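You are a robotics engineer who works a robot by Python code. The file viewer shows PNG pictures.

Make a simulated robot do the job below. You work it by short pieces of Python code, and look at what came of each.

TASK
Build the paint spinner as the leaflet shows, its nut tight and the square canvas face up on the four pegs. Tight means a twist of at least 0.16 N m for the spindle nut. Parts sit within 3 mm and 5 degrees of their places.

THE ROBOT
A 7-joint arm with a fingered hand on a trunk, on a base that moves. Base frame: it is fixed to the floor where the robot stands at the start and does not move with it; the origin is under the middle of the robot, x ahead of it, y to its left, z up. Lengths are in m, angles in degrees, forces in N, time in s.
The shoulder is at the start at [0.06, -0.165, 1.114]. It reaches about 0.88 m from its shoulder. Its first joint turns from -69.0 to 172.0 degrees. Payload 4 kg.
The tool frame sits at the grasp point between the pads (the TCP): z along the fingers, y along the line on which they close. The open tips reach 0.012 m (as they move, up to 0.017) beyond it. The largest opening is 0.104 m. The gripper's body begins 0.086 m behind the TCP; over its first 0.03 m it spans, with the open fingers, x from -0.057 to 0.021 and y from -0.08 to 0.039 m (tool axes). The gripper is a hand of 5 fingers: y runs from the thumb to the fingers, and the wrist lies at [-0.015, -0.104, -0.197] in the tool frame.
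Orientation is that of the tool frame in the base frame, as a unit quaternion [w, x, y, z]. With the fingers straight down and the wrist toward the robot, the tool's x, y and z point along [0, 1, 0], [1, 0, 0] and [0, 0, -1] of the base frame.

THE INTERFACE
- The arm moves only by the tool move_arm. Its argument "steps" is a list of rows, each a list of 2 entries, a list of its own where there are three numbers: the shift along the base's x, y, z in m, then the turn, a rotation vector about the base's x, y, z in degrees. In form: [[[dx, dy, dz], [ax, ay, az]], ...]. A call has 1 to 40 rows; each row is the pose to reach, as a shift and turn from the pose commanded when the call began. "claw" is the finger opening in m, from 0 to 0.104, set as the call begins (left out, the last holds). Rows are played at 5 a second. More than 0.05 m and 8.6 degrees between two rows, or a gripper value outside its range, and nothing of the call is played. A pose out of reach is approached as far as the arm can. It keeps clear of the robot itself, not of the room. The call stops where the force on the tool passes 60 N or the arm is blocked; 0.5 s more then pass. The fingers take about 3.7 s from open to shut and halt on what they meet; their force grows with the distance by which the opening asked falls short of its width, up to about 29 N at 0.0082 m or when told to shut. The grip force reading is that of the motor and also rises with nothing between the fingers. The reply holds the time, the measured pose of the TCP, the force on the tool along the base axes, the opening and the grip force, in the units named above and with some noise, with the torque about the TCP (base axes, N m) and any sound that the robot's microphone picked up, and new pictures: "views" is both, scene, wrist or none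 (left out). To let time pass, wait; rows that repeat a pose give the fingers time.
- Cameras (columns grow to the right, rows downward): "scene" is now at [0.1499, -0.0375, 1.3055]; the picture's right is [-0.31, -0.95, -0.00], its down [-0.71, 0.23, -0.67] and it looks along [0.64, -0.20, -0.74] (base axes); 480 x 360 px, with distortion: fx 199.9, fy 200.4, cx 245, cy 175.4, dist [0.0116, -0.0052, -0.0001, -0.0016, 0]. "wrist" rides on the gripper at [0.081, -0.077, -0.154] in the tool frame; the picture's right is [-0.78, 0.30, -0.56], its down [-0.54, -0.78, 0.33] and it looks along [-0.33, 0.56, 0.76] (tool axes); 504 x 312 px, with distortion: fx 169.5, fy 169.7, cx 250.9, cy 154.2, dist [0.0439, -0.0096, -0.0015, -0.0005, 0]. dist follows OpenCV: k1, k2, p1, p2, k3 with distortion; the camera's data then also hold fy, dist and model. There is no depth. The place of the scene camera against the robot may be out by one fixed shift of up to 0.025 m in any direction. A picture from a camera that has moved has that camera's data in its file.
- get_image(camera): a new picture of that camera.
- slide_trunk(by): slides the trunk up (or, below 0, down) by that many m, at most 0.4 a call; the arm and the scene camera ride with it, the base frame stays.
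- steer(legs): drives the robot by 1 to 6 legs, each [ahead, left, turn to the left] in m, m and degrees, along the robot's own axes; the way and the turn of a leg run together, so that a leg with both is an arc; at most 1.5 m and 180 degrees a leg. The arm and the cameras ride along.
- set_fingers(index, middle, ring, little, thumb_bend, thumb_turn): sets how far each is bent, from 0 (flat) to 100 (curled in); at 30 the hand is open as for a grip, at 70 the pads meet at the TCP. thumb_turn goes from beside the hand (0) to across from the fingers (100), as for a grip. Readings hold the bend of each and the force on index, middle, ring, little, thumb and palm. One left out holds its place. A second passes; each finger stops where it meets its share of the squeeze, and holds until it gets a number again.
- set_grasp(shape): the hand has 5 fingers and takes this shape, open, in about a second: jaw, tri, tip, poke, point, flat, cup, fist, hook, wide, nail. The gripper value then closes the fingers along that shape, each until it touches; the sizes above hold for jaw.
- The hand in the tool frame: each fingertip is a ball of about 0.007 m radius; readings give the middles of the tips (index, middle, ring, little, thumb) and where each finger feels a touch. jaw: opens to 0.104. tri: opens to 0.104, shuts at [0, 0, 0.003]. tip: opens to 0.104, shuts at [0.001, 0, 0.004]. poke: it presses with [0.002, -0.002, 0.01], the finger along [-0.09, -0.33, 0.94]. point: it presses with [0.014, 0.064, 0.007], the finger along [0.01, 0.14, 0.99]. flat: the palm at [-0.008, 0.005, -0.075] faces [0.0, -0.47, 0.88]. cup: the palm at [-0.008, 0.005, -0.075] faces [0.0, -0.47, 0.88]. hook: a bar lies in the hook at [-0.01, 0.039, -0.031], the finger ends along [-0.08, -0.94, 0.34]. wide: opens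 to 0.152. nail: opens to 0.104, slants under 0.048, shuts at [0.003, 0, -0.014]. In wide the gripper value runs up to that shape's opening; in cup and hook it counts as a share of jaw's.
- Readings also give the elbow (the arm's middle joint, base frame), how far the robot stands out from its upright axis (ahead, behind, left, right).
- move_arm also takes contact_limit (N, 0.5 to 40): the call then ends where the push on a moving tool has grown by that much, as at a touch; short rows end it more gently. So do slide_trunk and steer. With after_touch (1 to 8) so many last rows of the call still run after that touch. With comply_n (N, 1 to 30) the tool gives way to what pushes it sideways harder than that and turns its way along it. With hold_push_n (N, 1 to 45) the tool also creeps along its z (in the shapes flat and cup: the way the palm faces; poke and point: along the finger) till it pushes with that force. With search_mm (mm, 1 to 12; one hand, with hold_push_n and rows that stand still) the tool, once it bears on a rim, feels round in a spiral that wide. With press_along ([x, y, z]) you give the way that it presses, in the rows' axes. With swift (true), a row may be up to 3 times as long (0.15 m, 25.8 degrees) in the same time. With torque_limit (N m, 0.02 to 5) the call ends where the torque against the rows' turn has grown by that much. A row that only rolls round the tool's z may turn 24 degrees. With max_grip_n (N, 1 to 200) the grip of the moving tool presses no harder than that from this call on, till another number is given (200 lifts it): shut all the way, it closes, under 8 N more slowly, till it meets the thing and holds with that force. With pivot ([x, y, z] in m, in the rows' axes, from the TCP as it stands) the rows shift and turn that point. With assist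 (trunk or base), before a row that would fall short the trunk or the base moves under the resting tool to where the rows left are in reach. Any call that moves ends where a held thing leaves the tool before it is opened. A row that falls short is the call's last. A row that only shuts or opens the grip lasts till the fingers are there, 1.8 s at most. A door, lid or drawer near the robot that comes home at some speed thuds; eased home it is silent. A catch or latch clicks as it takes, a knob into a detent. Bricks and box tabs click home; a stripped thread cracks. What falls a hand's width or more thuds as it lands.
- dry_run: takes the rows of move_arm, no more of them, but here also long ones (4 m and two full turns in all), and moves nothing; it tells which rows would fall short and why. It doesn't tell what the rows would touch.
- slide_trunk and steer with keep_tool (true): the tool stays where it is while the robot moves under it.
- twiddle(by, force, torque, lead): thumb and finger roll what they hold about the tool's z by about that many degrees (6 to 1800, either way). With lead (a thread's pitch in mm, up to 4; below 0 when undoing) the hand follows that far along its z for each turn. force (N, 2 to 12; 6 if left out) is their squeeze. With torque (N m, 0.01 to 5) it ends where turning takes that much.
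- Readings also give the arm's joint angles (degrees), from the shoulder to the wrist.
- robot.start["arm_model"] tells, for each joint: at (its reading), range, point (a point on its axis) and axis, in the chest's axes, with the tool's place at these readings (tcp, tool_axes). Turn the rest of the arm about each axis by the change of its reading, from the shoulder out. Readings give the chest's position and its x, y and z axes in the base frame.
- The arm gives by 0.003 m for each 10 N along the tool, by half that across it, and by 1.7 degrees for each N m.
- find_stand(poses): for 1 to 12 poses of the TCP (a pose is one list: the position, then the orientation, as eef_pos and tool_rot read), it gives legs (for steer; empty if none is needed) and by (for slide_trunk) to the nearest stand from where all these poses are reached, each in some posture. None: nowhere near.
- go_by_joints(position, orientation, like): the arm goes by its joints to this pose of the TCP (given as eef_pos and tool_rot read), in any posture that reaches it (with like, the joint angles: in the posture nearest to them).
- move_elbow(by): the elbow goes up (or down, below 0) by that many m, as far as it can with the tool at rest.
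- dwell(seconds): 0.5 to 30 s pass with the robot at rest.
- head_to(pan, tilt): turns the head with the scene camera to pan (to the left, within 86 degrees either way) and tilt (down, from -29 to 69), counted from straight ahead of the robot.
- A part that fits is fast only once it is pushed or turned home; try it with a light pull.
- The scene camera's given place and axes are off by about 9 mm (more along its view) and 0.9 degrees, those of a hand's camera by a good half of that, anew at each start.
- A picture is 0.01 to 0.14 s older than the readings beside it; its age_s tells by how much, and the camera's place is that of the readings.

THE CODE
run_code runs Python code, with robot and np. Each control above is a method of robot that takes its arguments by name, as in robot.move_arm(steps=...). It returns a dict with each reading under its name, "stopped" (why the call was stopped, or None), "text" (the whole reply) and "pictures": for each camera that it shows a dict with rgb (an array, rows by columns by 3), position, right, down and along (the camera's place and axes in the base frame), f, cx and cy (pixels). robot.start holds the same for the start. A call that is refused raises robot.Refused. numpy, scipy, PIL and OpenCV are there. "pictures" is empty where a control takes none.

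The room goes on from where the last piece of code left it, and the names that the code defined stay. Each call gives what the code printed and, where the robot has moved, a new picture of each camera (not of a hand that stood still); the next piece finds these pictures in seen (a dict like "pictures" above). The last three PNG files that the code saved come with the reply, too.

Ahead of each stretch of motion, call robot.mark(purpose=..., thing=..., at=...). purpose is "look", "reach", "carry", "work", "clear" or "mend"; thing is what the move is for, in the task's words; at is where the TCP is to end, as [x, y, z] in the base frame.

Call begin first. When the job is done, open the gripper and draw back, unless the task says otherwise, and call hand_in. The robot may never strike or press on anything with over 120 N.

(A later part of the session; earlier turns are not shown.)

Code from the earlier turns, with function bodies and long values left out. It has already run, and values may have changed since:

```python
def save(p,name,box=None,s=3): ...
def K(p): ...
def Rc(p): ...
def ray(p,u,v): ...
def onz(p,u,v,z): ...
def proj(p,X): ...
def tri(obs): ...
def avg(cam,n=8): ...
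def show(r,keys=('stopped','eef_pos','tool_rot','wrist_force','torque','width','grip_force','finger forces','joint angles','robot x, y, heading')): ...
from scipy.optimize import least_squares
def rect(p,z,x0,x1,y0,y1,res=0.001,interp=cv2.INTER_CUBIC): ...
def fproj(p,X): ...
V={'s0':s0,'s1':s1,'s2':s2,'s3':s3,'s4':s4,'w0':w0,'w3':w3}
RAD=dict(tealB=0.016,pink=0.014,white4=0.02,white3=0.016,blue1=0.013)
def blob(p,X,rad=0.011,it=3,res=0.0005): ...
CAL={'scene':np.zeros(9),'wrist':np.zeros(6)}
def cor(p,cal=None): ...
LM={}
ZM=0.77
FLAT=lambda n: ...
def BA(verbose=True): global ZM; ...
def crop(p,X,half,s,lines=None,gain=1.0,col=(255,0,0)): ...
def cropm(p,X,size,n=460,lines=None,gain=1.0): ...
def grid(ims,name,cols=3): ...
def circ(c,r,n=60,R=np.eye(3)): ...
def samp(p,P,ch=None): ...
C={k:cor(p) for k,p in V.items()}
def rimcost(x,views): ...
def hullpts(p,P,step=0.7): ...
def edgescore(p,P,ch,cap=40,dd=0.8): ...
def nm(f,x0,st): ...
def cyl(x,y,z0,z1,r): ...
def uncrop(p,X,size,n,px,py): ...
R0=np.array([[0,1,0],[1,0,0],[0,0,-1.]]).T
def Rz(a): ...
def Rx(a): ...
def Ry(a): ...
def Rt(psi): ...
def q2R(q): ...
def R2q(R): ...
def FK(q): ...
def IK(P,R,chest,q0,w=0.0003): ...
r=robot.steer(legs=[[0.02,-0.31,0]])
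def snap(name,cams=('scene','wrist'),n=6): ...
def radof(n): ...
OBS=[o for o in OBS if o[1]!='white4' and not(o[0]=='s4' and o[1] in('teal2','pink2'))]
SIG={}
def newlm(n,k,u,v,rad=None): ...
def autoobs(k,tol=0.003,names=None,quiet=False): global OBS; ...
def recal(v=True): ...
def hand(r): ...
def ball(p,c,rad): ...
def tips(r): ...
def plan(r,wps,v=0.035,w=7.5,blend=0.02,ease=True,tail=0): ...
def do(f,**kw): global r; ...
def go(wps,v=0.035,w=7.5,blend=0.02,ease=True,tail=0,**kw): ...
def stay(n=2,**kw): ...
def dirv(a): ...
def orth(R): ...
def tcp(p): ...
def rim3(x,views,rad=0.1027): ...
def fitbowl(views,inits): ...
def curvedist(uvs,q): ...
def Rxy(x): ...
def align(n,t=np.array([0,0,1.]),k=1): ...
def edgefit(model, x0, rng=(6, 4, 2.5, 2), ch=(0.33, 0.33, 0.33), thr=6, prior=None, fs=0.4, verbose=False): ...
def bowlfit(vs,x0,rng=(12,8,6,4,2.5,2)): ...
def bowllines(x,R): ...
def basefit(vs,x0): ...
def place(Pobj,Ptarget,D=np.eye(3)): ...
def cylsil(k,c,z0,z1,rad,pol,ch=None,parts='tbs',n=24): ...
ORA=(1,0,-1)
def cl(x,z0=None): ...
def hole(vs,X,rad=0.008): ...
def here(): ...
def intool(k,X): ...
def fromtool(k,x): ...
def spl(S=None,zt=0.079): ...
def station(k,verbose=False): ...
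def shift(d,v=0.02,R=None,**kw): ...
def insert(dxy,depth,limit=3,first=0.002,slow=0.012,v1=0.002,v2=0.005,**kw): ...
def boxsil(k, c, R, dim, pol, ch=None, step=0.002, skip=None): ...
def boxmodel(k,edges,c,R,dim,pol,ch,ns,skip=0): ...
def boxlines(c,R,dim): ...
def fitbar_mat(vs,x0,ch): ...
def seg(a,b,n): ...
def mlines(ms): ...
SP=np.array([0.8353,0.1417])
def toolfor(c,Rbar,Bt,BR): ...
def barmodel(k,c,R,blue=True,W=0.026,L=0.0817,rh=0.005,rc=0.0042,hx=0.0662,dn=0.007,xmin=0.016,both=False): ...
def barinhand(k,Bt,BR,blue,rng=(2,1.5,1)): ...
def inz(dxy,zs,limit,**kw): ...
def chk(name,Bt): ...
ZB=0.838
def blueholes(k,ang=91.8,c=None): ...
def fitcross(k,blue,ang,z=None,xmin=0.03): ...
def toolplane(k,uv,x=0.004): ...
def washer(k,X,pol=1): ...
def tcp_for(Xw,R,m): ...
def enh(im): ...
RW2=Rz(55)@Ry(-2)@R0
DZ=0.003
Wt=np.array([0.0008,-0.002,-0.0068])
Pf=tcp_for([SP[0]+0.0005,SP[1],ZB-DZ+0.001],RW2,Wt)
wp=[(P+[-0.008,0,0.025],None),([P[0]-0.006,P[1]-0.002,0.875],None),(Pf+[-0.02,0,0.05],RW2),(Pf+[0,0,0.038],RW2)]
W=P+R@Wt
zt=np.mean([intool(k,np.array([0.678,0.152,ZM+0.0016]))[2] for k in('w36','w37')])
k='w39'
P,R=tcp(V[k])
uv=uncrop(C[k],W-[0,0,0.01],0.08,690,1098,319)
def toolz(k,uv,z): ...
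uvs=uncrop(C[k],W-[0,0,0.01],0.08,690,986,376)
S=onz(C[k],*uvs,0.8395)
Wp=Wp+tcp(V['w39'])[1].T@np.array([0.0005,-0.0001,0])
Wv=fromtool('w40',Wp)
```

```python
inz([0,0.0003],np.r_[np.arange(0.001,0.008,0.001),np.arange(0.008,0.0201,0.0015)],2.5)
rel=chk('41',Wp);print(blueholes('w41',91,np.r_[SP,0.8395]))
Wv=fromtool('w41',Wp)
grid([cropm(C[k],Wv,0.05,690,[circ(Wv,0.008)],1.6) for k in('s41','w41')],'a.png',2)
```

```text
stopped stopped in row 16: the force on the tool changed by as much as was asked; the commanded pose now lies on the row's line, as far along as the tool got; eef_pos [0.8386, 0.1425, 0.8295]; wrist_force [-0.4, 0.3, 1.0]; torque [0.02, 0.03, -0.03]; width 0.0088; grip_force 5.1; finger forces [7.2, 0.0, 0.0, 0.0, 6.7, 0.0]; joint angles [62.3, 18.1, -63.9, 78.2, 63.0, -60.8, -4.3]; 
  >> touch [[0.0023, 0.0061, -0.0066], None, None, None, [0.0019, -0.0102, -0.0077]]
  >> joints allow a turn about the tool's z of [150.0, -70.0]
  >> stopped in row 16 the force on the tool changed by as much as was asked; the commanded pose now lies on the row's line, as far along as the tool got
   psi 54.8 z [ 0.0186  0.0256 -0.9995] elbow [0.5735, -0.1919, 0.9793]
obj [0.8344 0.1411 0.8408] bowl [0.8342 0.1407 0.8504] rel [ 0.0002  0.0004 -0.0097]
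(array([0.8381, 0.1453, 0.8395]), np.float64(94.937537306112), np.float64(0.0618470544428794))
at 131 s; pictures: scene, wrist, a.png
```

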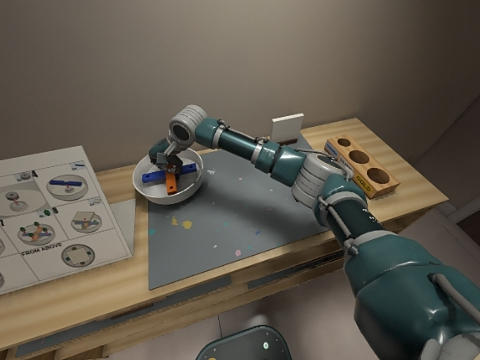

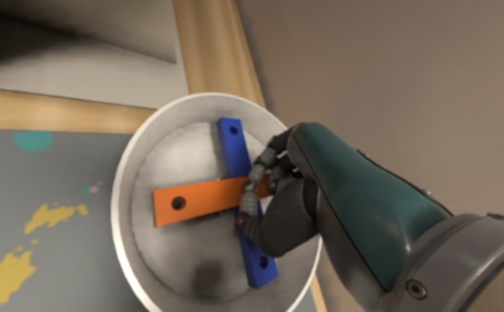

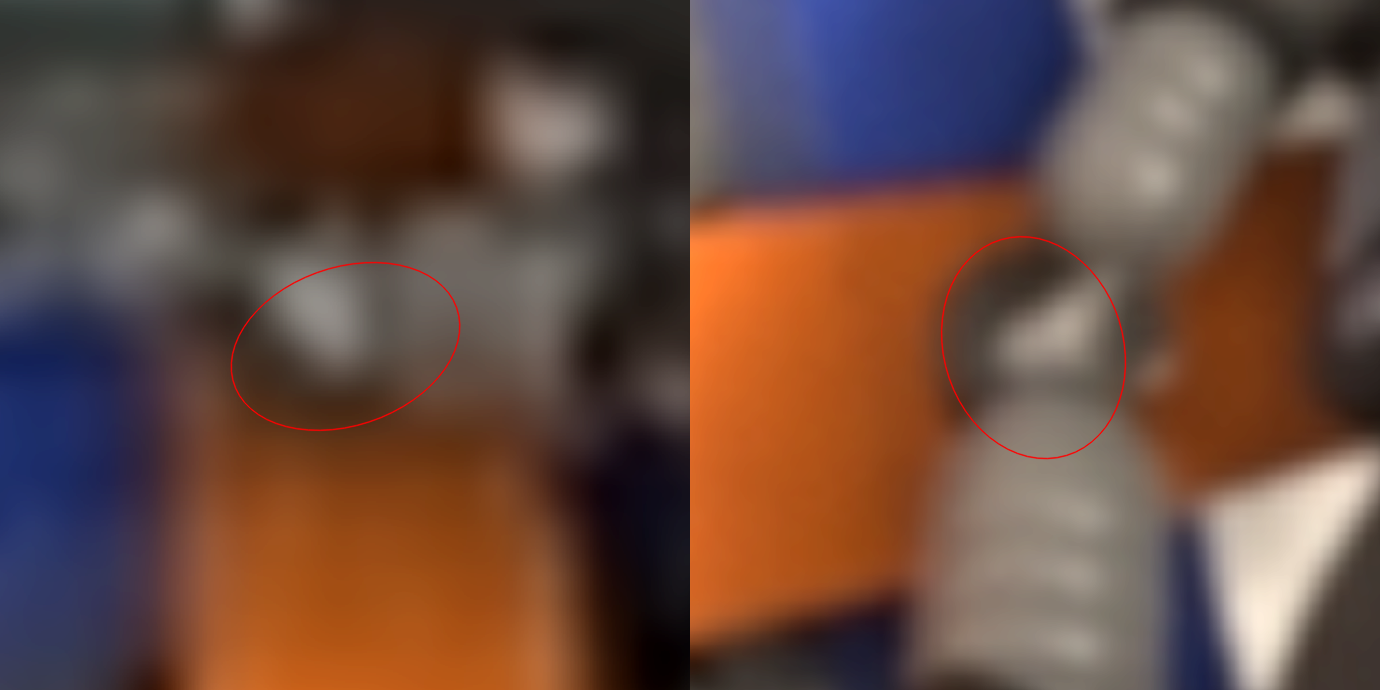

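```python
NUT=edgefit(lambda x:sum([cylsil(k,x,ZM,x[2],x[3],1,ORA,'tb') for k in('s1','s5','w5','s9','w10','w21','s40')],[]),[0.901,-0.1915,0.787,0.014],(3,2,1.5),thr=3,verbose=True);print(NUT)
def rectmodel(k,c,R,a,b,pol,n=(20,4)):
    T=lambda P:c+np.atleast_2d(P)@R.T;out=[]
    for s in(1,-1):
        out.append((k,T(seg([-a*.9,s*b,0],[a*.9,s*b,0],n[0])),T(seg([-a*.9,0,0],[a*.9,0,0],n[0])),pol))
        out.append((k,T(seg([s*a,-b*.5,0],[s*a,b*.5,0],n[1])),T([0,0,0]),pol))
    return out
vs=('s0','s1','s4','s5','w5','w3','s9','s40')
xc=edgefit(lambda x:sum([rectmodel(k,x[:3],Rz(x[3]*1000),x[4],x[5],1) for k in vs],[]),[0.924,-0.293,0.893,0.0915,0.06,0.006],(3,2,1.5),verbose=True);print(xc)
CV=(np.r_[xc[:2],xc[2]-0.06],Rz(xc[3]*1000),[2*xc[4],2*xc[5],0.12])
print('wall',onz(C['w15'],266,60,ZM-0.004),onz(C['w15'],268,110,ZM-0.004),onz(C['w21'],285,30,ZM-0.004),onz(C['w21'],293,100,ZM-0.004))
grid([cropm(C[k],NUT[:3],0.06,345,cl(NUT),1.3) for k in('s5','s9','w20','w21')]+[cropm(C[k],CV[0],0.2,345,boxlines(*CV),1.2) for k in('s1','s4','s5','w5','w3','s9','w21','w10')],'a.png',4)
```

```text
n 288 inl 204 med 0.29
[ 0.902  -0.1917  0.7905  0.0092]
n 384 inl 336 med 0.13
[ 0.9249 -0.2912  0.8939  0.0917  0.0603  0.0086]
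wall [0.9768 0.5777 0.7698] [0.9764 0.3917 0.7698] [0.9694 0.0925 0.7698] [ 0.9651 -0.1171  0.7698]
at 131 s; pictures: a.png
```

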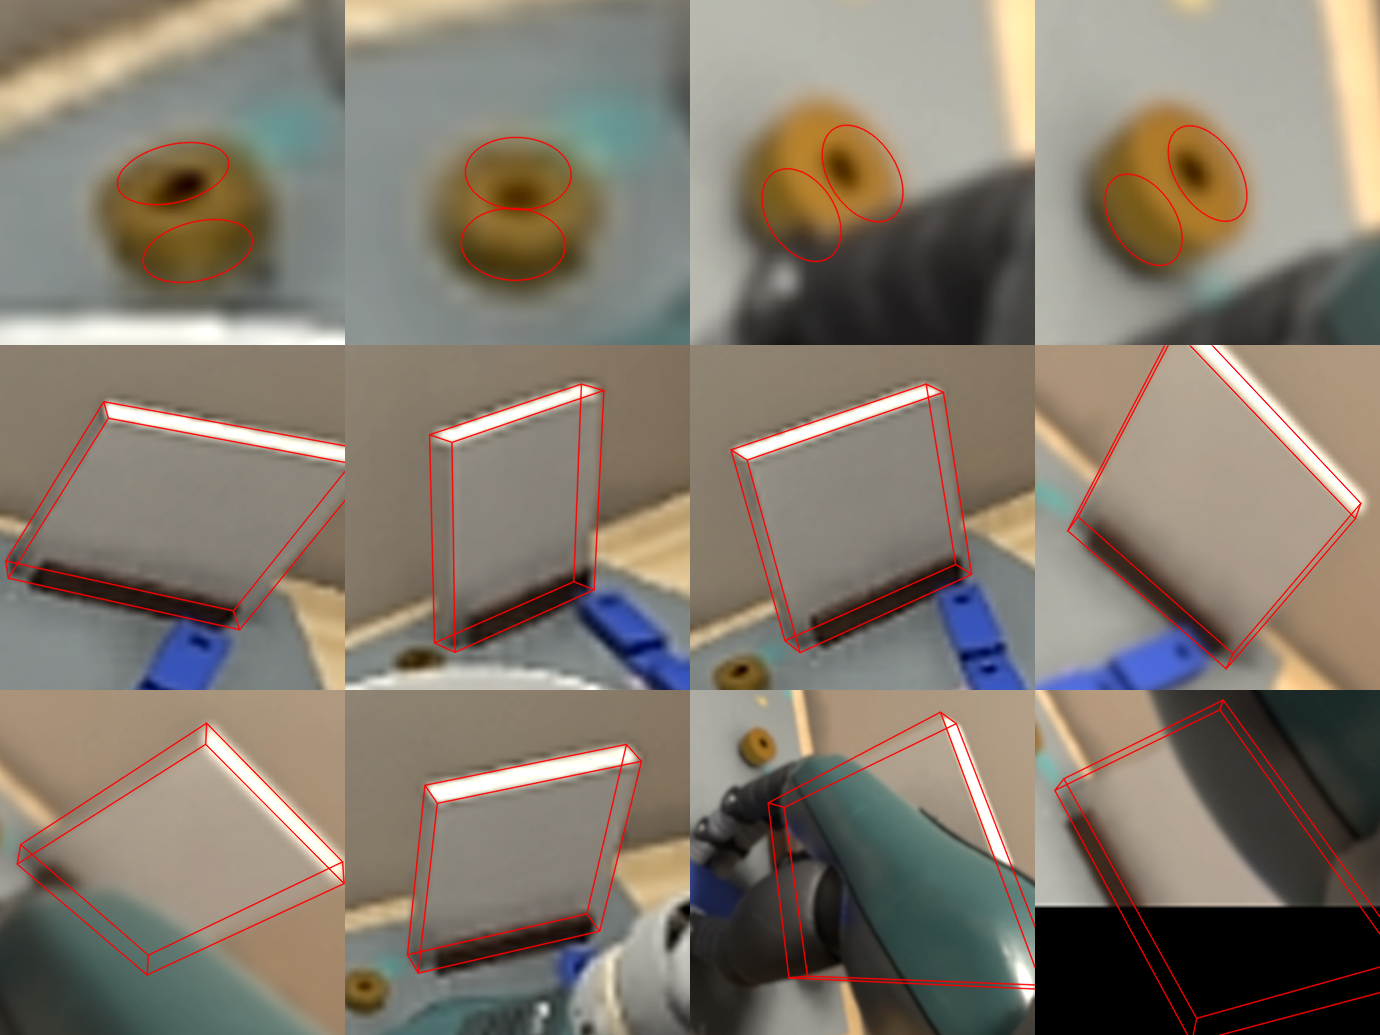

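```python
P,R=here()
robot.mark(purpose="clear",thing="washer",at=(P+[0,0,0.055]).tolist())
do(robot.move_arm,steps=[[[0,0,0.0005],[0,0,0]]]*3,claw=0.022)
go([(P+[0,0,0.025],None),(P+[0,-0.005,0.055],Rt(50))],v=0.015)
snap('42')
do(robot.set_grasp,shape='tip');print(r['fingertips'])
NU=np.array([0.902,-0.1917,ZM])
RN=Rz(-32)@Ry(-2)@R0
GN=NU+[0,0,0.0095]-dirv(-32)*0.011-RN@[0.001,0,0]
robot.mark(purpose="reach",thing="spindle nut",at=GN.tolist())
wp=[([0.86,-0.06,0.885],Rz(-5)@R0),(GN+[-0.015,0.03,0.06],RN),(GN+[-0.009,0.008,0.028],RN)]
print(robot.dry_run(steps=plan(r,wp+[(GN,None)]))['text'])
grid([cropm(C[k],[SP[0],SP[1],0.845],0.06,690,None,1.3) for k in('s42','w42')],'a.png',2)
```

```text
stopped None; eef_pos [0.8406, 0.1416, 0.8296]; wrist_force [0.0, 0.1, -0.2]; torque [-0.03, 0.02, -0.01]; width 0.021; grip_force 0.1; finger forces [0.1, 0.1, 0.1, 0.0, 0.0, 0.1]; joint angles [62.3, 18.2, -63.9, 78.4, 63.0, -60.9, -4.2]; 
  >> mean force [-0.05, -0.14, -0.43]
  >> joints allow a turn about the tool's z of [150.0, -70.0]
   psi 54.8 z [ 0.0186  0.0256 -0.9995] elbow [0.5732, -0.1926, 0.9823]
stopped None; eef_pos [0.8355, 0.1382, 0.8818]; wrist_force [-0.5, -0.3, 0.1]; torque [-0.01, 0.01, 0.02]; width 0.021; grip_force 0.2; finger forces [0.0, 0.0, 0.1, 0.0, 0.0, 0.1]; joint angles [66.8, 18.5, -62.5, 82.5, 61.5, -68.3, 4.8]; 
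  >> joints allow a turn about the tool's z of [150.0, -80.0]
   psi 50.1 z [ 0.  0. -1.] elbow [0.5863, -0.1912, 1.0064]
stopped None; eef_pos [0.8359, 0.1385, 0.883]; wrist_force [0.3, -0.8, 1.1]; torque [-0.02, 0.01, 0.01]; width 0.0974; grip_force 0.0; finger forces [0.0, 0.0, 0.1, 0.0, 0.0, 0.0]; joint angles [66.8, 18.5, -62.5, 82.4, 61.6, -68.3, 4.7]; 
   psi 50.1 z [-0.0026 -0.0012 -1.    ] elbow [0.582, -0.1931, 1.0051]
[[-0.0001, 0.0585, 0.0036], [-0.0082, -0.0043, -0.048], [-0.0241, -0.0077, -0.055], [-0.0354, -0.0084, -0.0618], [0.0007, -0.0571, 0.0012]]
every row is in reach
fingertips at the last pose, as now bent (base frame): [[0.941, -0.218, 0.783], [0.882, -0.191, 0.831], [0.871, -0.203, 0.838], [0.864, -0.212, 0.845], [0.841, -0.155, 0.779]]
at 136 s; pictures: scene, wrist, a.png
```

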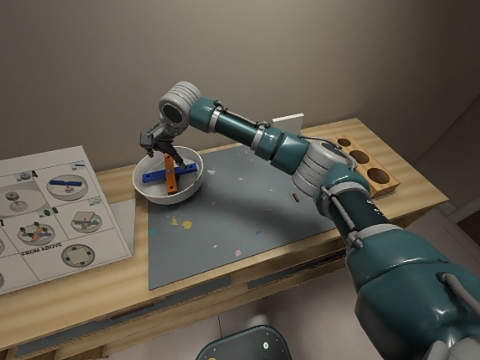

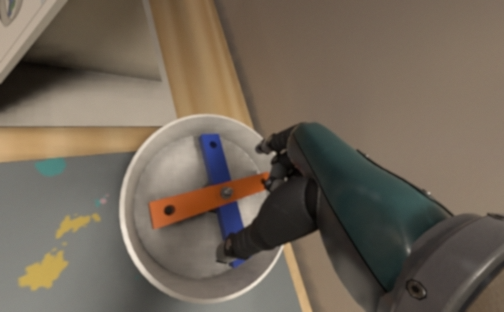

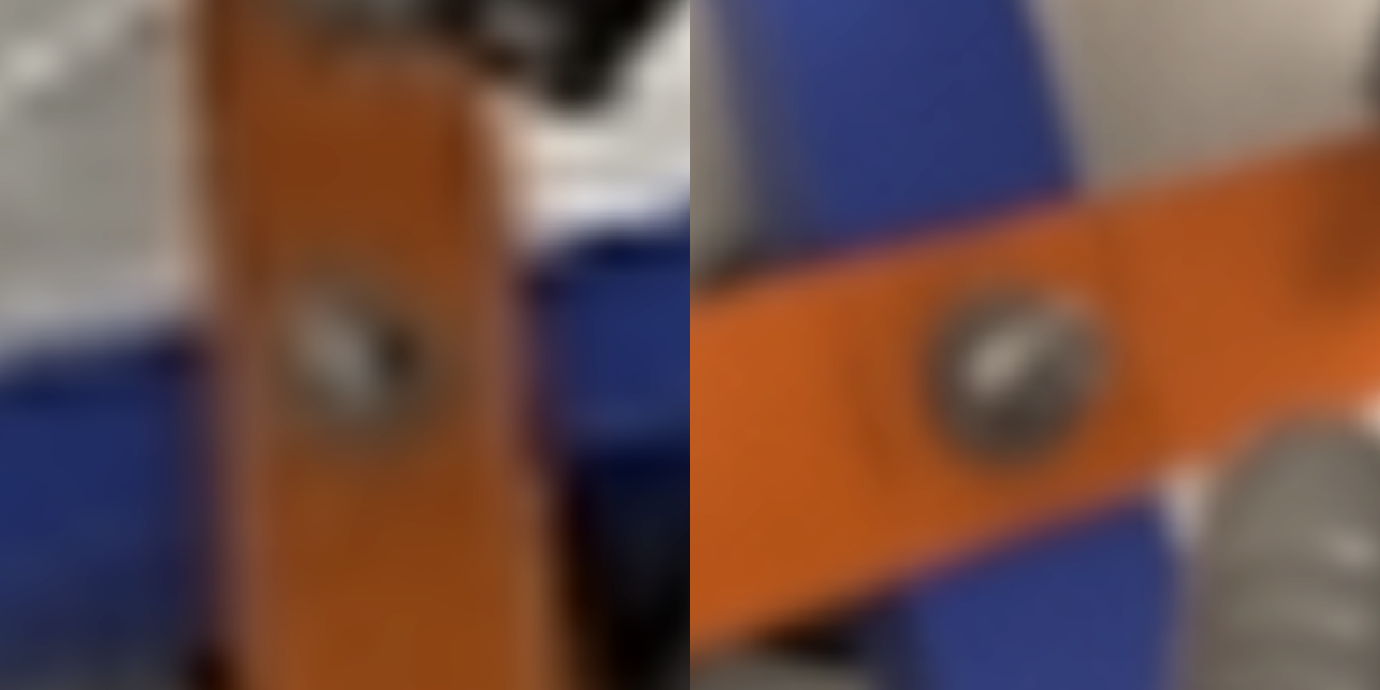

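```python
go(wp,v=0.03,claw=0.054,tail=2);print(r['fingertips'])
snap('43')
P,R=tcp(V['w43']);print(P,wp[-1][0])
def nutfit(vs,x0,z0=None):
    z0=ZM if z0 is None else z0
    return edgefit(lambda x:sum([cylsil(k,x,z0,z0+0.012,x[2],1,(1,0,-1.1),'tbs') for k in vs],[]),[x0[0],x0[1],0.014],(3,2,1.5),thr=3,verbose=True)
print(nutfit(['w21'],NU));xn=nutfit(['w43'],NU);print(xn)
print(hole(['w43','w21','s5'],NU+[0,0,0.012]))
print(intool('w43',np.array([0.9157,-0.231,0.89])))
grid([cropm(C[k],NU+[0,0,0.04],0.2,690,cl([xn[0],xn[1],ZM+0.012,xn[2]]),1.3) for k in('s43','w43')],'a.png',2)
```

```text
stopped None; eef_pos [0.883, -0.1791, 0.8116]; wrist_force [-0.1, -1.2, 0.4]; torque [0.04, 0.01, -0.02]; width 0.0529; grip_force 0.0; finger forces [0.0, 0.0, 0.0, 0.0, 0.1, 0.1]; joint angles [55.6, 39.2, -57.0, 84.9, 26.6, -81.3, 68.7]; 
  >> mean force [0.19, -0.1, 0.14]
  >> joints allow a turn about the tool's z of [90.0, -130.0]
   psi -31.8 z [ 0.0303 -0.0175 -0.9994] elbow [0.5078, -0.3039, 0.979]
[[0.0006, 0.0339, 0.0041], [-0.009, -0.0031, -0.0474], [-0.0241, -0.0077, -0.055], [-0.0354, -0.0084, -0.0618], [0.0003, -0.0353, 0.0029]]
[ 0.8835 -0.1783  0.8112] [ 0.8831 -0.1787  0.8113]
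n 60 inl 60 med 0.13
[ 0.9036 -0.1879  0.0126]
n 60 inl 43 med 0.37
[ 0.8984 -0.1929  0.0132]
(array([ 0.8985, -0.1911,  0.789 ]), [array([ 0.6, -1. ]), array([-0.7, -0.3]), array([-0. ,  0.1])])
[-0.0278  0.058  -0.0767]
at 140 s; pictures: scene, wrist, a.png
```

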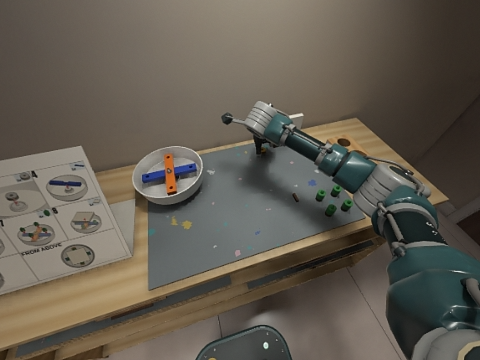

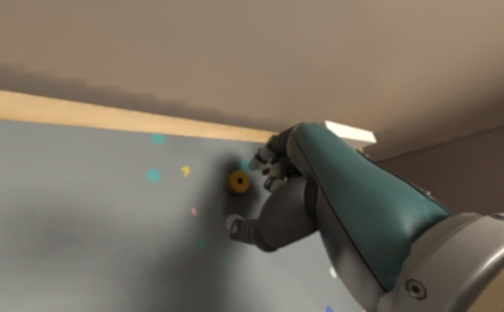

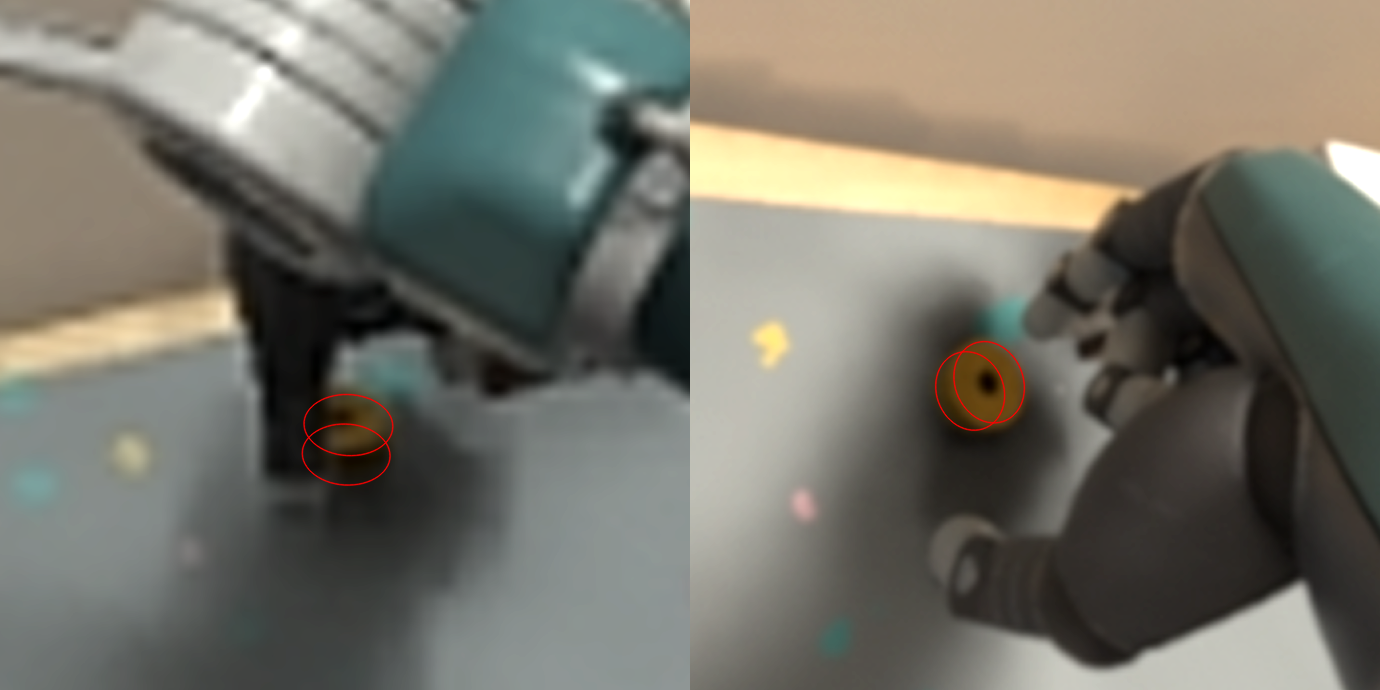

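```python
import time
newlm('spot3','w43',194.5,211.5,0.008);newlm('teal6','w43',202.5,245,0.009)
RAD['tealB']=0.018
flat=[n for n in LM if FLAT(n) and n not in('white7','tealB')]
def autoobs2(k,names,tol=0.005):
    global OBS
    p=C[k];got=[]
    for n in names:
        X=LM[n];uv=fproj(p,X)[0];h,w=p['rgb'].shape[:2]
        if (X-p['position'])@p['along']<0.03 or not(12<uv[0]<w-12 and 12<uv[1]<h-12): continue
        uv2,c,rn,X2=blob(p,X,radof(n),5)
        if np.isscalar(c): continue
        cs=c@SIG[n]/np.linalg.norm(c)/np.linalg.norm(SIG[n]); m=np.linalg.norm(c)
        if cs>0.85 and m>0.4*np.linalg.norm(SIG[n]) and m>12 and rn<0.17*m and np.linalg.norm(X2-X)<tol:
            OBS=[o for o in OBS if not(o[0]==k and o[1]==n)];OBS.append((k,n,uv2));got.append(n)
    print(k,got)
for k in ['w6','w8','w9','w10','w11','w12','w13','w14','w20','w21','w22','w24','w26','w27','w28','w29','w33','w34','w35','w36','w43','s13','s20','s35','s43']: autoobs2(k,flat)
from scipy.sparse import lil_matrix
def BA2(ztouch=None):
    names=sorted({n for _,n,_ in OBS});views=sorted({k for k,_,_ in OBS})
    nl=len(names)*3
    x0=np.r_[CAL['scene'],CAL['wrist'],ZM,np.concatenate([LM[n] for n in names]),np.zeros(6*len(views))]
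    idx={k:[i for i,o in enumerate(OBS) if o[0]==k] for k in views}
    li=np.array([names.index(o[1]) for o in OBS]); UV=np.array([o[2] for o in OBS]);fl=np.array([FLAT(n) for n in names])
    def f(x,raw=False):
        cal={'scene':x[:9],'wrist':x[9:15]};L=x[16:16+nl].reshape(-1,3);D=x[16+nl:].reshape(-1,6)
        e=np.zeros_like(UV)
        for j,k in enumerate(views):
            c=cal[V[k]['cam']].copy();c[:6]+=D[j]
            e[idx[k]]=fproj(cor(V[k],{V[k]['cam']:c}),L[li[idx[k]]])-UV[idx[k]]
        if raw: return e
        pri=np.r_[x[:3]/[.005,.005,.008],x[3:6]/0.01,x[6:9]/0.012,x[9:12]/0.004,x[12:15]/0.006]
        return np.concatenate([e.ravel()/0.2,pri,(L[fl,2]-x[15])/0.0001,(D[:,:3]/0.0007).ravel(),(D[:,3:]/0.0015).ravel(),[0 if ztouch is None else (x[15]-ztouch)/0.0007]])
    s=least_squares(f,x0,loss='soft_l1',f_scale=2,x_scale=0.001,max_nfev=8)
    x=s.x;e=f(x,True);sd=np.sqrt(np.diag(np.linalg.pinv(s.jac.T@s.jac)))
    print('rms',np.sqrt((e**2).mean()),'ZM',x[15],sd[15]);print(x[:9],x[9:15]);print(sd[:15])
    D=x[16+nl:].reshape(-1,6)
    for j,k in enumerate(views):
        if k[0]=='w': print(k,len(idx[k]),(Rc(V[k])@D[j,:3]*1000).round(1),np.degrees(D[j,3:]).round(2))
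    for o,ee in zip(OBS,e):
        if np.abs(ee).max()>0.8: print('  res',o[0],o[1],ee)
    return x,names,views,e
t=time.time();res=BA2();print(time.time()-t)
```

```text
spot3 [ 0.8717 -0.1344  0.7738] [40.2106 17.4027 20.0396]
teal6 [ 0.8369 -0.1419  0.7738] [-14.0198  11.4331  10.4318]
w6 ['pink', 'teal1', 'white3', 'white6']
w8 ['pink', 'teal1', 'white2']
w9 ['pink', 'teal1', 'white2', 'spot2']
w10 ['pink', 'pink2', 'teal1', 'teal2', 'teal3']
w11 ['pink2', 'white6']
w12 ['pink2']
w13 ['blue1', 'pink2', 'teal2', 'white2', 'teal4', 'spot1', 'spot2', 'teal5']
w14 ['white2', 'teal4', 'spot1', 'spot2', 'yell1', 'teal5', 'spot3', 'teal6']
w20 ['white2', 'white3', 'spot2', 'yell1', 'teal5', 'spot3', 'teal6']
w21 ['white2', 'white3', 'spot2', 'yell1', 'teal5', 'spot3', 'teal6']
w22 ['spot3', 'teal6']
w24 []
w26 ['teal6']
w27 ['pink', 'teal2', 'teal3']
w28 ['teal2', 'white1', 'teal3']
w29 []
w33 []
w34 ['white1']
w35 ['teal2', 'teal3']
w36 ['teal2', 'teal3']
w43 ['yell1', 'teal5', 'teal6']
s13 ['blue1', 'pink', 'pink2', 'teal1', 'teal2', 'white2', 'spot1', 'spot2', 'yell1', 'teal5', 'spot3']
s20 ['blue1', 'pink', 'pink2', 'teal1', 'teal2', 'white2', 'white3', 'spot2', 'yell1', 'teal5', 'spot3']
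s35 ['pink2', 'white1', 'white2', 'white3', 'yell1', 'teal5', 'spot3']
s43 ['blue1', 'pink', 'pink2', 'teal1', 'teal2', 'white1', 'white2', 'yell1', 'teal5']
rms 0.15257465309268697 ZM 0.7737100427536965 0.001291084562789022
[ 0.0013 -0.0027 -0.0004 -0.0046  0.      0.0127  0.0007 -0.0112 -0.0042] [ 0.0066 -0.0049  0.004  -0.0073  0.0063 -0.0015]
[0.0009 0.0022 0.002  0.0011 0.0011 0.0009 0.001  0.0011 0.003  0.0009 0.0006 0.001  0.001  0.0009 0.0009]
w0 10 [-0.3 -0.   0.4] [ 0.   -0.01  0.01]
w10 5 [0.3 1.8 0.9] [0.04 0.01 0.02]
w11 2 [1. 1. 1.] [ 0.02  0.02 -0.  ]
w12 1 [0.6 1.  0.6] [0.01 0.01 0.  ]
w13 8 [-0.1 -0.2  0.8] [ 0.02 -0.   -0.01]
w14 8 [ 0.2 -0.2 -0.3] [-0.    0.01 -0.01]
w20 8 [-0.2 -0.3  0.5] [-0.    0.01  0.01]
w21 7 [-0.6  0.1  0.1] [ 0.01 -0.02 -0.01]
w22 2 [ 0.5  0.4 -0.3] [ 0.02 -0.01 -0.  ]
w26 1 [-0.4 -0.5  0.6] [-0.02  0.02 -0.  ]
w27 5 [-0.2 -0.6 -1.1] [-0.01 -0.01  0.01]
w28 3 [-0.7 -0.7 -0.6] [-0.   -0.01  0.  ]
w3 11 [-0.3 -0.1  0.1] [-0.01  0.    0.  ]
w34 1 [ 0.2 -0.4  0.3] [ 0.    0.01 -0.01]
w35 2 [ 1.   0.5 -0.3] [ 0.02 -0.01 -0.  ]
w36 2 [ 0.7  0.4 -0.3] [ 0.01 -0.01 -0.  ]
w43 3 [ 0.2 -0.5  0.3] [0.   0.01 0.  ]
w5 7 [-0.7  0.1 -0.8] [-0.02 -0.02 -0.02]
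w6 7 [-1.1 -0.6  0.3] [-0.02 -0.01 -0.01]
w8 5 [-0.6 -0.9 -0.3] [-0.01 -0.01 -0.01]
w9 6 [ 0.5 -1.7 -0.1] [-0.04  0.02 -0.02]
2.638308525085449
at 140 s; pictures: none, as the robot has not moved
```

```python
xn=edgefit(lambda x:sum([cylsil(k,x,x[4],x[2],x[3],1,(1,0,-1.1),'tbs') for k in ('w21','w43','s5','w14','w10','s35')],[]),[0.899,-0.191,0.789,0.0135,ZM],(3,2,1.5),thr=3,verbose=True);print(xn)
for k in('w20','w21','w43','s5','s35'): print(k,blob(C[k],xn[:3],0.007,5,0.00025)[3])
grid([cropm(C[k],xn[:3],0.06,460,cl(xn,xn[4]),1.3) for k in('w20','w21','w43','s5','w10','s35')],'a.png',3)
```

```text
Traceback (most recent call last):
  File "code68", line 2, in <module>
    xn=edgefit(lambda x:sum([cylsil(k,x,x[4],x[2],x[3],1,(1,0,-1.1),'tbs') for k in ('w21','w43','s5','w14','w10','s35')],[]),[0.899,-0.191,0.789,0.0135,ZM],(3,2,1.5),thr=3,verbose=True);print(xn)
  File "code23", line 19, in edgefit
    s=least_squares(f,x,loss='cauchy',f_scale=max(fs,rg/6),x_scale=0.001);x=s.x
  File "code23", line 17, in f
    e=[((fproj(C[m[0]],m[1])-t)*n).sum(1)[ok] for m,(t,n,ok) in zip(model(xx),T)]
         ~~~~~~~~~~~~~~~~~~~^~
ValueError: operands could not be broadcast together with shapes (3,2) (7,2)
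at 140 s; pictures: none, as the robot has not moved
```

```python
def cylsil(k,c,z0,z1,rad,pol,ch=None,parts='tbs',n=24):
    cp=C[k]['position'];a=np.arctan2(c[1]-cp[1],c[0]-cp[0]);out=[];ex=() if ch is None else (ch,)
    def arc(t,z): return np.stack([c[0]+rad*np.cos(t),c[1]+rad*np.sin(t),z+0*t],1)
    if 't' in parts: out.append((k,arc(a+np.linspace(-1.5,1.5,n),z1),np.array([[c[0],c[1],z1]]),pol)+ex)
    if 'b' in parts: out.append((k,arc(a+np.pi+np.linspace(-1.5,1.5,n),z0),np.array([[c[0],c[1],z0]]),pol)+ex)
    if 'f' in parts: out.append((k,arc(a+np.pi+np.linspace(-1.2,1.2,n),z1),np.array([[c[0],c[1],z1]]),1))
    if 's' in parts:
        zz=np.linspace(z0,z1,7)
        for sg in(1,-1): out.append((k,arc(a+sg*np.pi/2+0*zz,zz),np.stack([c[0]+0*zz,c[1]+0*zz,zz],1),pol)+ex)
    return out
xn=edgefit(lambda x:sum([cylsil(k,x,x[4],x[2],x[3],1,(1,0,-1.1),'tbs') for k in ('w21','w43','s5','w14','w10','s35')],[]),[0.899,-0.191,0.789,0.0135,ZM],(3,2,1.5),thr=3,verbose=True);print(xn)
for k in('w20','w21','w43','s5','s35'): print(k,blob(C[k],xn[:3],0.007,5,0.00025)[3])
grid([cropm(C[k],xn[:3],0.06,460,cl(xn,xn[4]),1.3) for k in('w20','w21','w43','s5','w10','s35')],'a.png',3)
```

```text
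n 334 inl 235 med 0.29
[ 0.8991 -0.1916  0.7894  0.0126  0.7785]
w20 [ 0.8983 -0.1915  0.7894]
w21 [ 0.8994 -0.1916  0.7894]
w43 [ 0.8972 -0.1897  0.7894]
s5 [ 0.8984 -0.1913  0.7894]
s35 [ 0.8981 -0.1907  0.7894]
at 140 s; pictures: a.png
```

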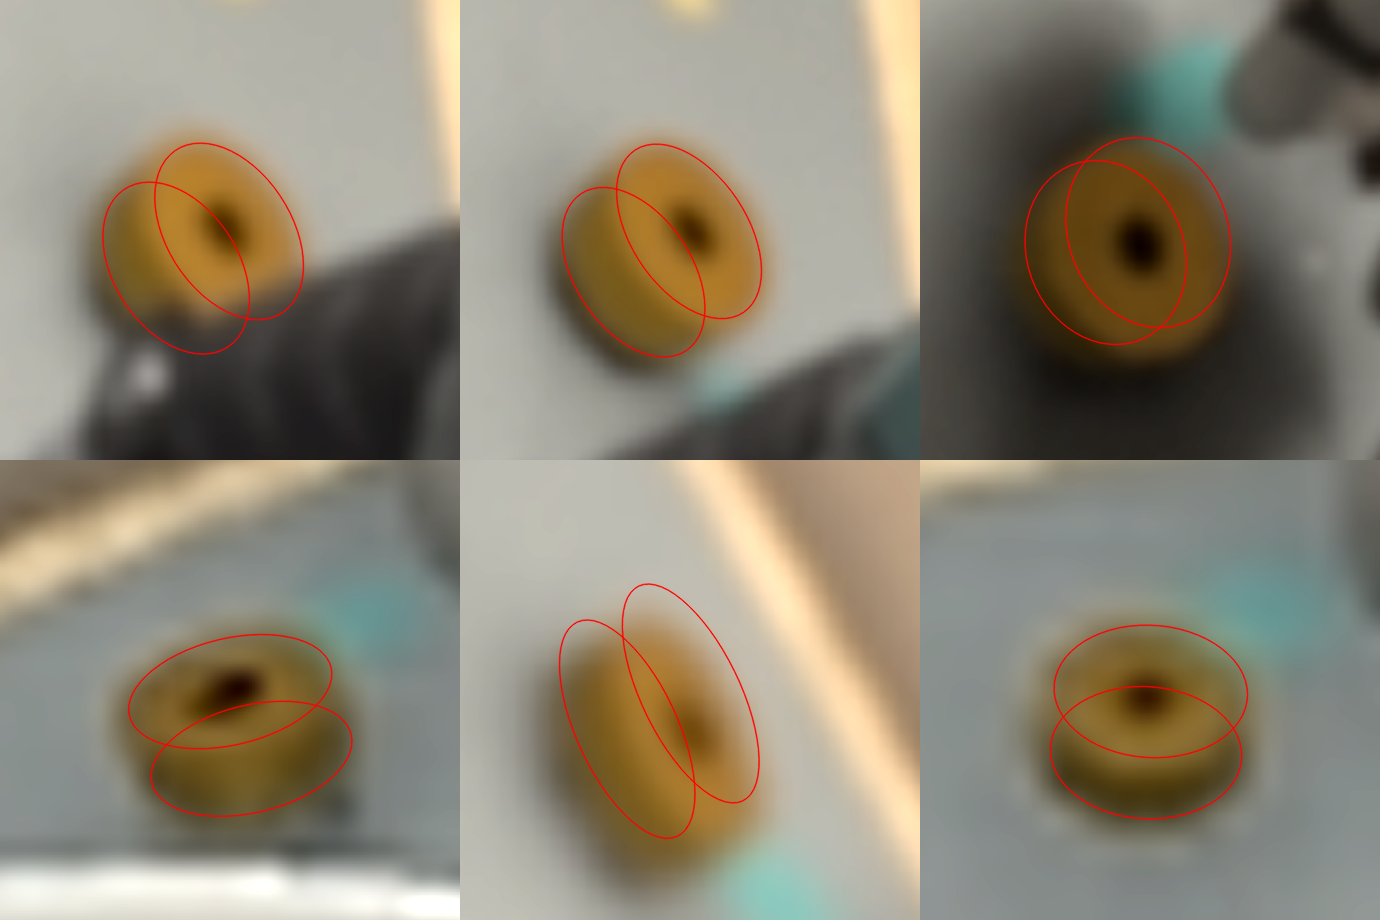

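```python
NU=np.array([0.898,-0.1908,ZM])
GN=np.r_[NU[:2],0.7848]-dirv(-32)*0.0075-RN@[0.0005,0,0]
go([(GN+[0,0,0.012],RN),(GN,RN)],v=0.005,ease=False,blend=0.005,contact_limit=2.5,tail=1)
snap('44')
X=blob(C['w44'],np.r_[NU[:2],0.788],0.007,5,0.00025)[3];print(X,intool('w44',X))
grid([cropm(C[k],NU+[0,0,0.03],0.16,690,None,1.5) for k in('s44','w44')],'a.png',2)
```

```text
stopped None; eef_pos [0.893, -0.1866, 0.7838]; wrist_force [-0.1, -0.5, 0.3]; torque [0.04, 0.0, 0.0]; width 0.0529; grip_force 0.3; finger forces [0.0, 0.1, 0.0, 0.0, 0.0, 0.0]; joint angles [54.2, 37.7, -57.3, 79.9, 25.2, -77.2, 68.5]; 
  >> joints allow a turn about the tool's z of [80.0, -120.0]
   psi -32.2 z [ 0.0295 -0.0203 -0.9994] elbow [0.508, -0.2915, 0.9733]
[ 0.8979 -0.1915  0.788 ] [-0.0022  0.0067 -0.0032]
at 141 s; pictures: scene, wrist, a.png
```

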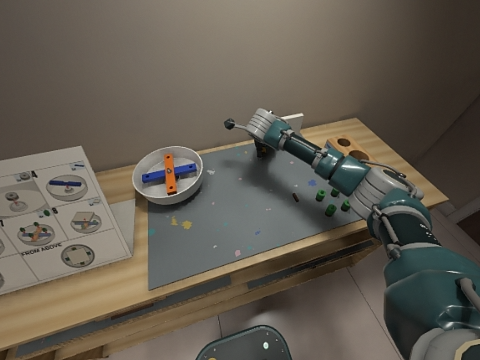

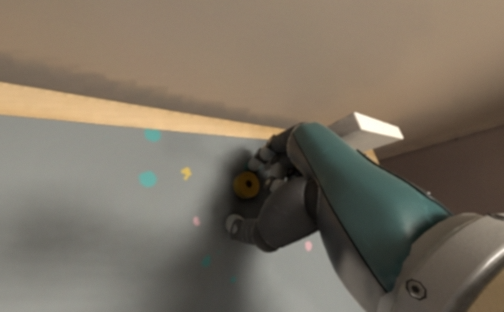

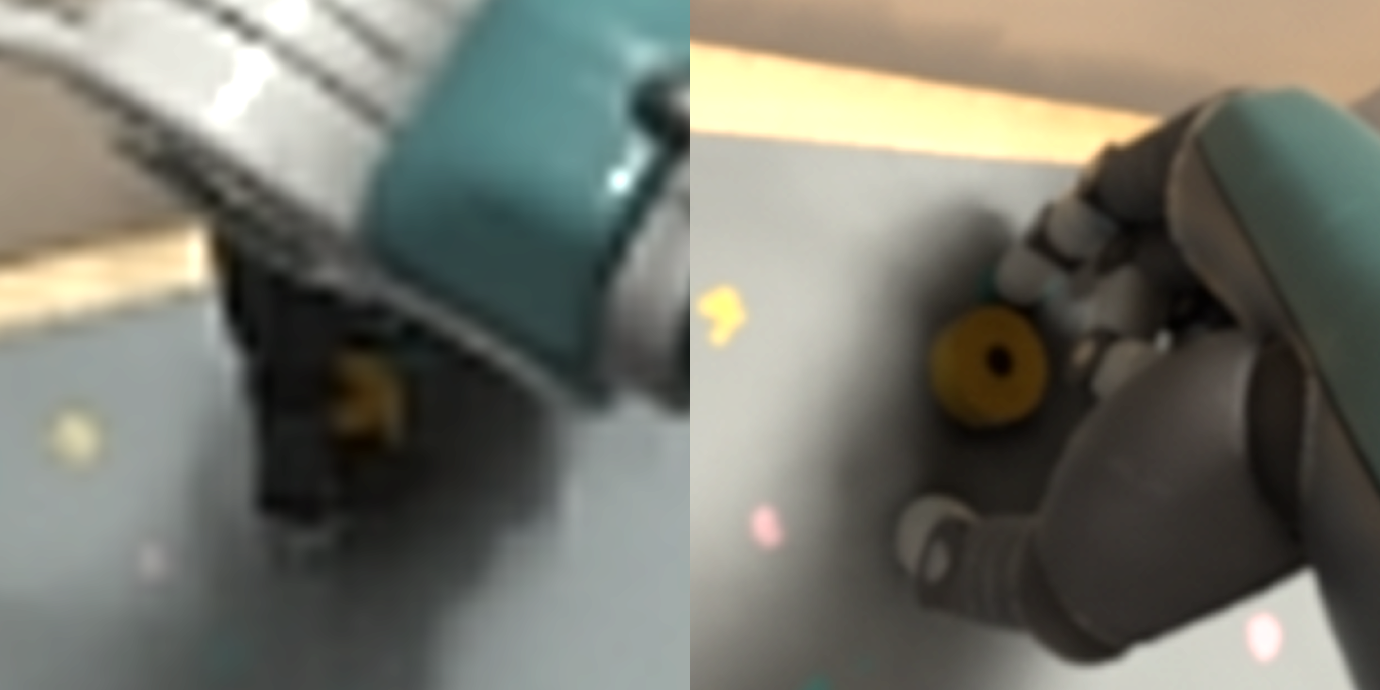

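```python
do(robot.move_arm,steps=[[[-0.001,-0.0015,0],[0,0,0]]]*7,claw=0.0,max_grip_n=10);print(r['fingertips'])
snap('45')
X=blob(C['w45'],fromtool('w45',np.array([0,0,-0.0035])),0.007,6,0.00025)[3];print(X,intool('w45',X))
grid([cropm(C[k],NU+[0,0,0.03],0.16,690,[X[None]],1.5) for k in('s45','w45')],'a.png',2)
```

```text
stopped None; eef_pos [0.8896, -0.1878, 0.7836]; wrist_force [0.4, 0.8, 0.0]; torque [-0.02, -0.01, 0.03]; width 0.0202; grip_force 9.9; finger forces [9.5, 0.0, 0.1, 0.0, 9.6, 0.0]; joint angles [54.9, 38.5, -58.7, 80.5, 26.1, -77.1, 69.2]; 
  >> mean force [0.1, -0.15, 0.11]
  >> touch [[0.0011, 0.011, 0.004], None, None, None, [-0.0002, -0.0161, 0.0033]]
  >> joints allow a turn about the tool's z of [80.0, -120.0]
   psi -32.4 z [ 0.0275 -0.0168 -0.9995] elbow [0.5076, -0.3001, 0.975]
[[0.0006, 0.0155, 0.004], [-0.0089, -0.0031, -0.0492], [-0.0256, -0.0066, -0.0578], [-0.0361, -0.0075, -0.0645], [-0.0001, -0.0208, 0.0029]]
[ 0.8899 -0.1856  0.7878] [ 0.001  -0.0024 -0.0036]
at 143 s; pictures: scene, wrist, a.png
```

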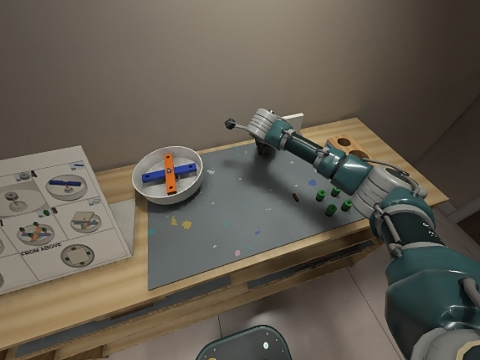

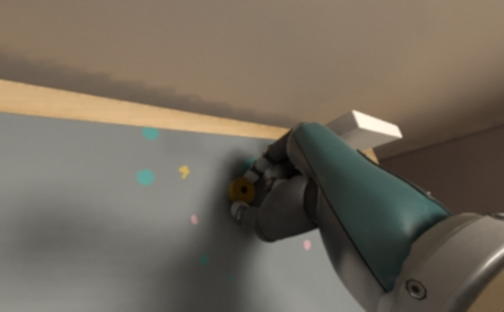

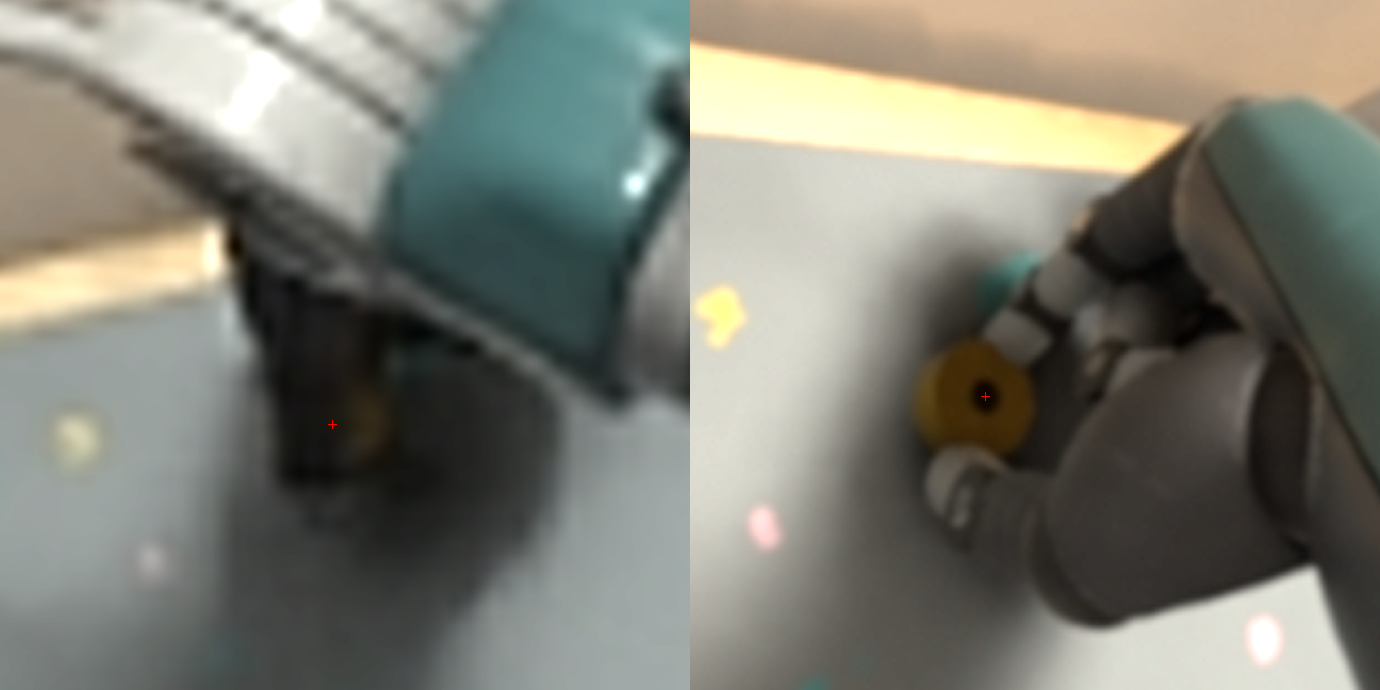

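```python
Nt=intool('w45',X)
RN2=Rz(75)@Ry(-1.2)@R0
Pf=tcp_for([SP[0],SP[1]-0.0005,0.853+0.014],RN2,Nt)
robot.mark(purpose="carry",thing="spindle nut",at=Pf.tolist())
P,R=here()
wp=[(P+[-0.008,0.008,0.02],None),(P+[-0.03,0.06,0.095],Rz(-15)@R0),(Pf+[0,-0.06,0.032],Rz(60)@R0),(Pf+[0,0,0.022],RN2)]
go(wp,v=0.028)
shift([0,0,-0.013],v=0.005,tail=1)
snap('46')
X=blob(C['w46'],fromtool('w46',Nt),0.007,6,0.00025)[3];print(X,intool('w46',X),station('w46'),blueholes('w46',91,np.r_[SP,0.8395]))
print(blob(C['s46'],X,0.007,6,0.00025)[3],blueholes('s46',91,np.r_[SP,0.8395]))
grid([cropm(C[k],X-[0,0,0.015],0.08,690,[circ(X,0.014),circ(X-[0,0,0.014],0.014)],1.5) for k in('s46','w46')],'a.png',2)
```

```text
stopped None; eef_pos [0.8365, 0.1425, 0.885]; wrist_force [-0.2, -0.2, 0.1]; torque [-0.06, 0.0, 0.0]; width 0.019; grip_force 9.5; finger forces [9.7, 0.0, 0.0, 0.1, 9.8, 0.0]; joint angles [68.1, 15.8, -59.6, 71.5, 79.9, -70.3, -30.0]; 
  >> touch [[0.0012, 0.0108, 0.0038], None, None, None, [0.0, -0.0164, 0.003]]
  >> joints allow a turn about the tool's z of [170.0, -50.0]
   psi 74.9 z [ 0.0096  0.027  -0.9996] elbow [0.5873, -0.1785, 1.0092]
stopped None; eef_pos [0.8363, 0.1441, 0.8731]; wrist_force [-0.8, 0.6, -0.4]; torque [-0.01, -0.03, 0.01]; width 0.0181; grip_force 9.9; finger forces [9.2, 0.1, 0.1, 0.0, 9.3, 0.0]; joint angles [66.9, 15.7, -59.9, 71.5, 79.2, -69.3, -30.4]; 
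  >> touch [[0.0008, 0.0111, 0.004], None, None, None, [0.0002, -0.0147, 0.0032]]
  >> joints allow a turn about the tool's z of [170.0, -50.0]
   psi 74.9 z [ 0.0096  0.027  -0.9996] elbow [0.5893, -0.1768, 1.0051]
[0.8335 0.1441 0.8764] [ 0.002  -0.0004 -0.0035] [0.8362 0.1413 0.8507] (array([0.8361, 0.1405, 0.8395]), np.float64(90.99303653043177), np.float64(0.06641028012142601))
[0.8337 0.1436 0.8764] (array([0.8357, 0.1416, 0.8395]), np.float64(90.77511711078154), np.float64(0.0656840217255302))
at 149 s; pictures: scene, wrist, a.png
```

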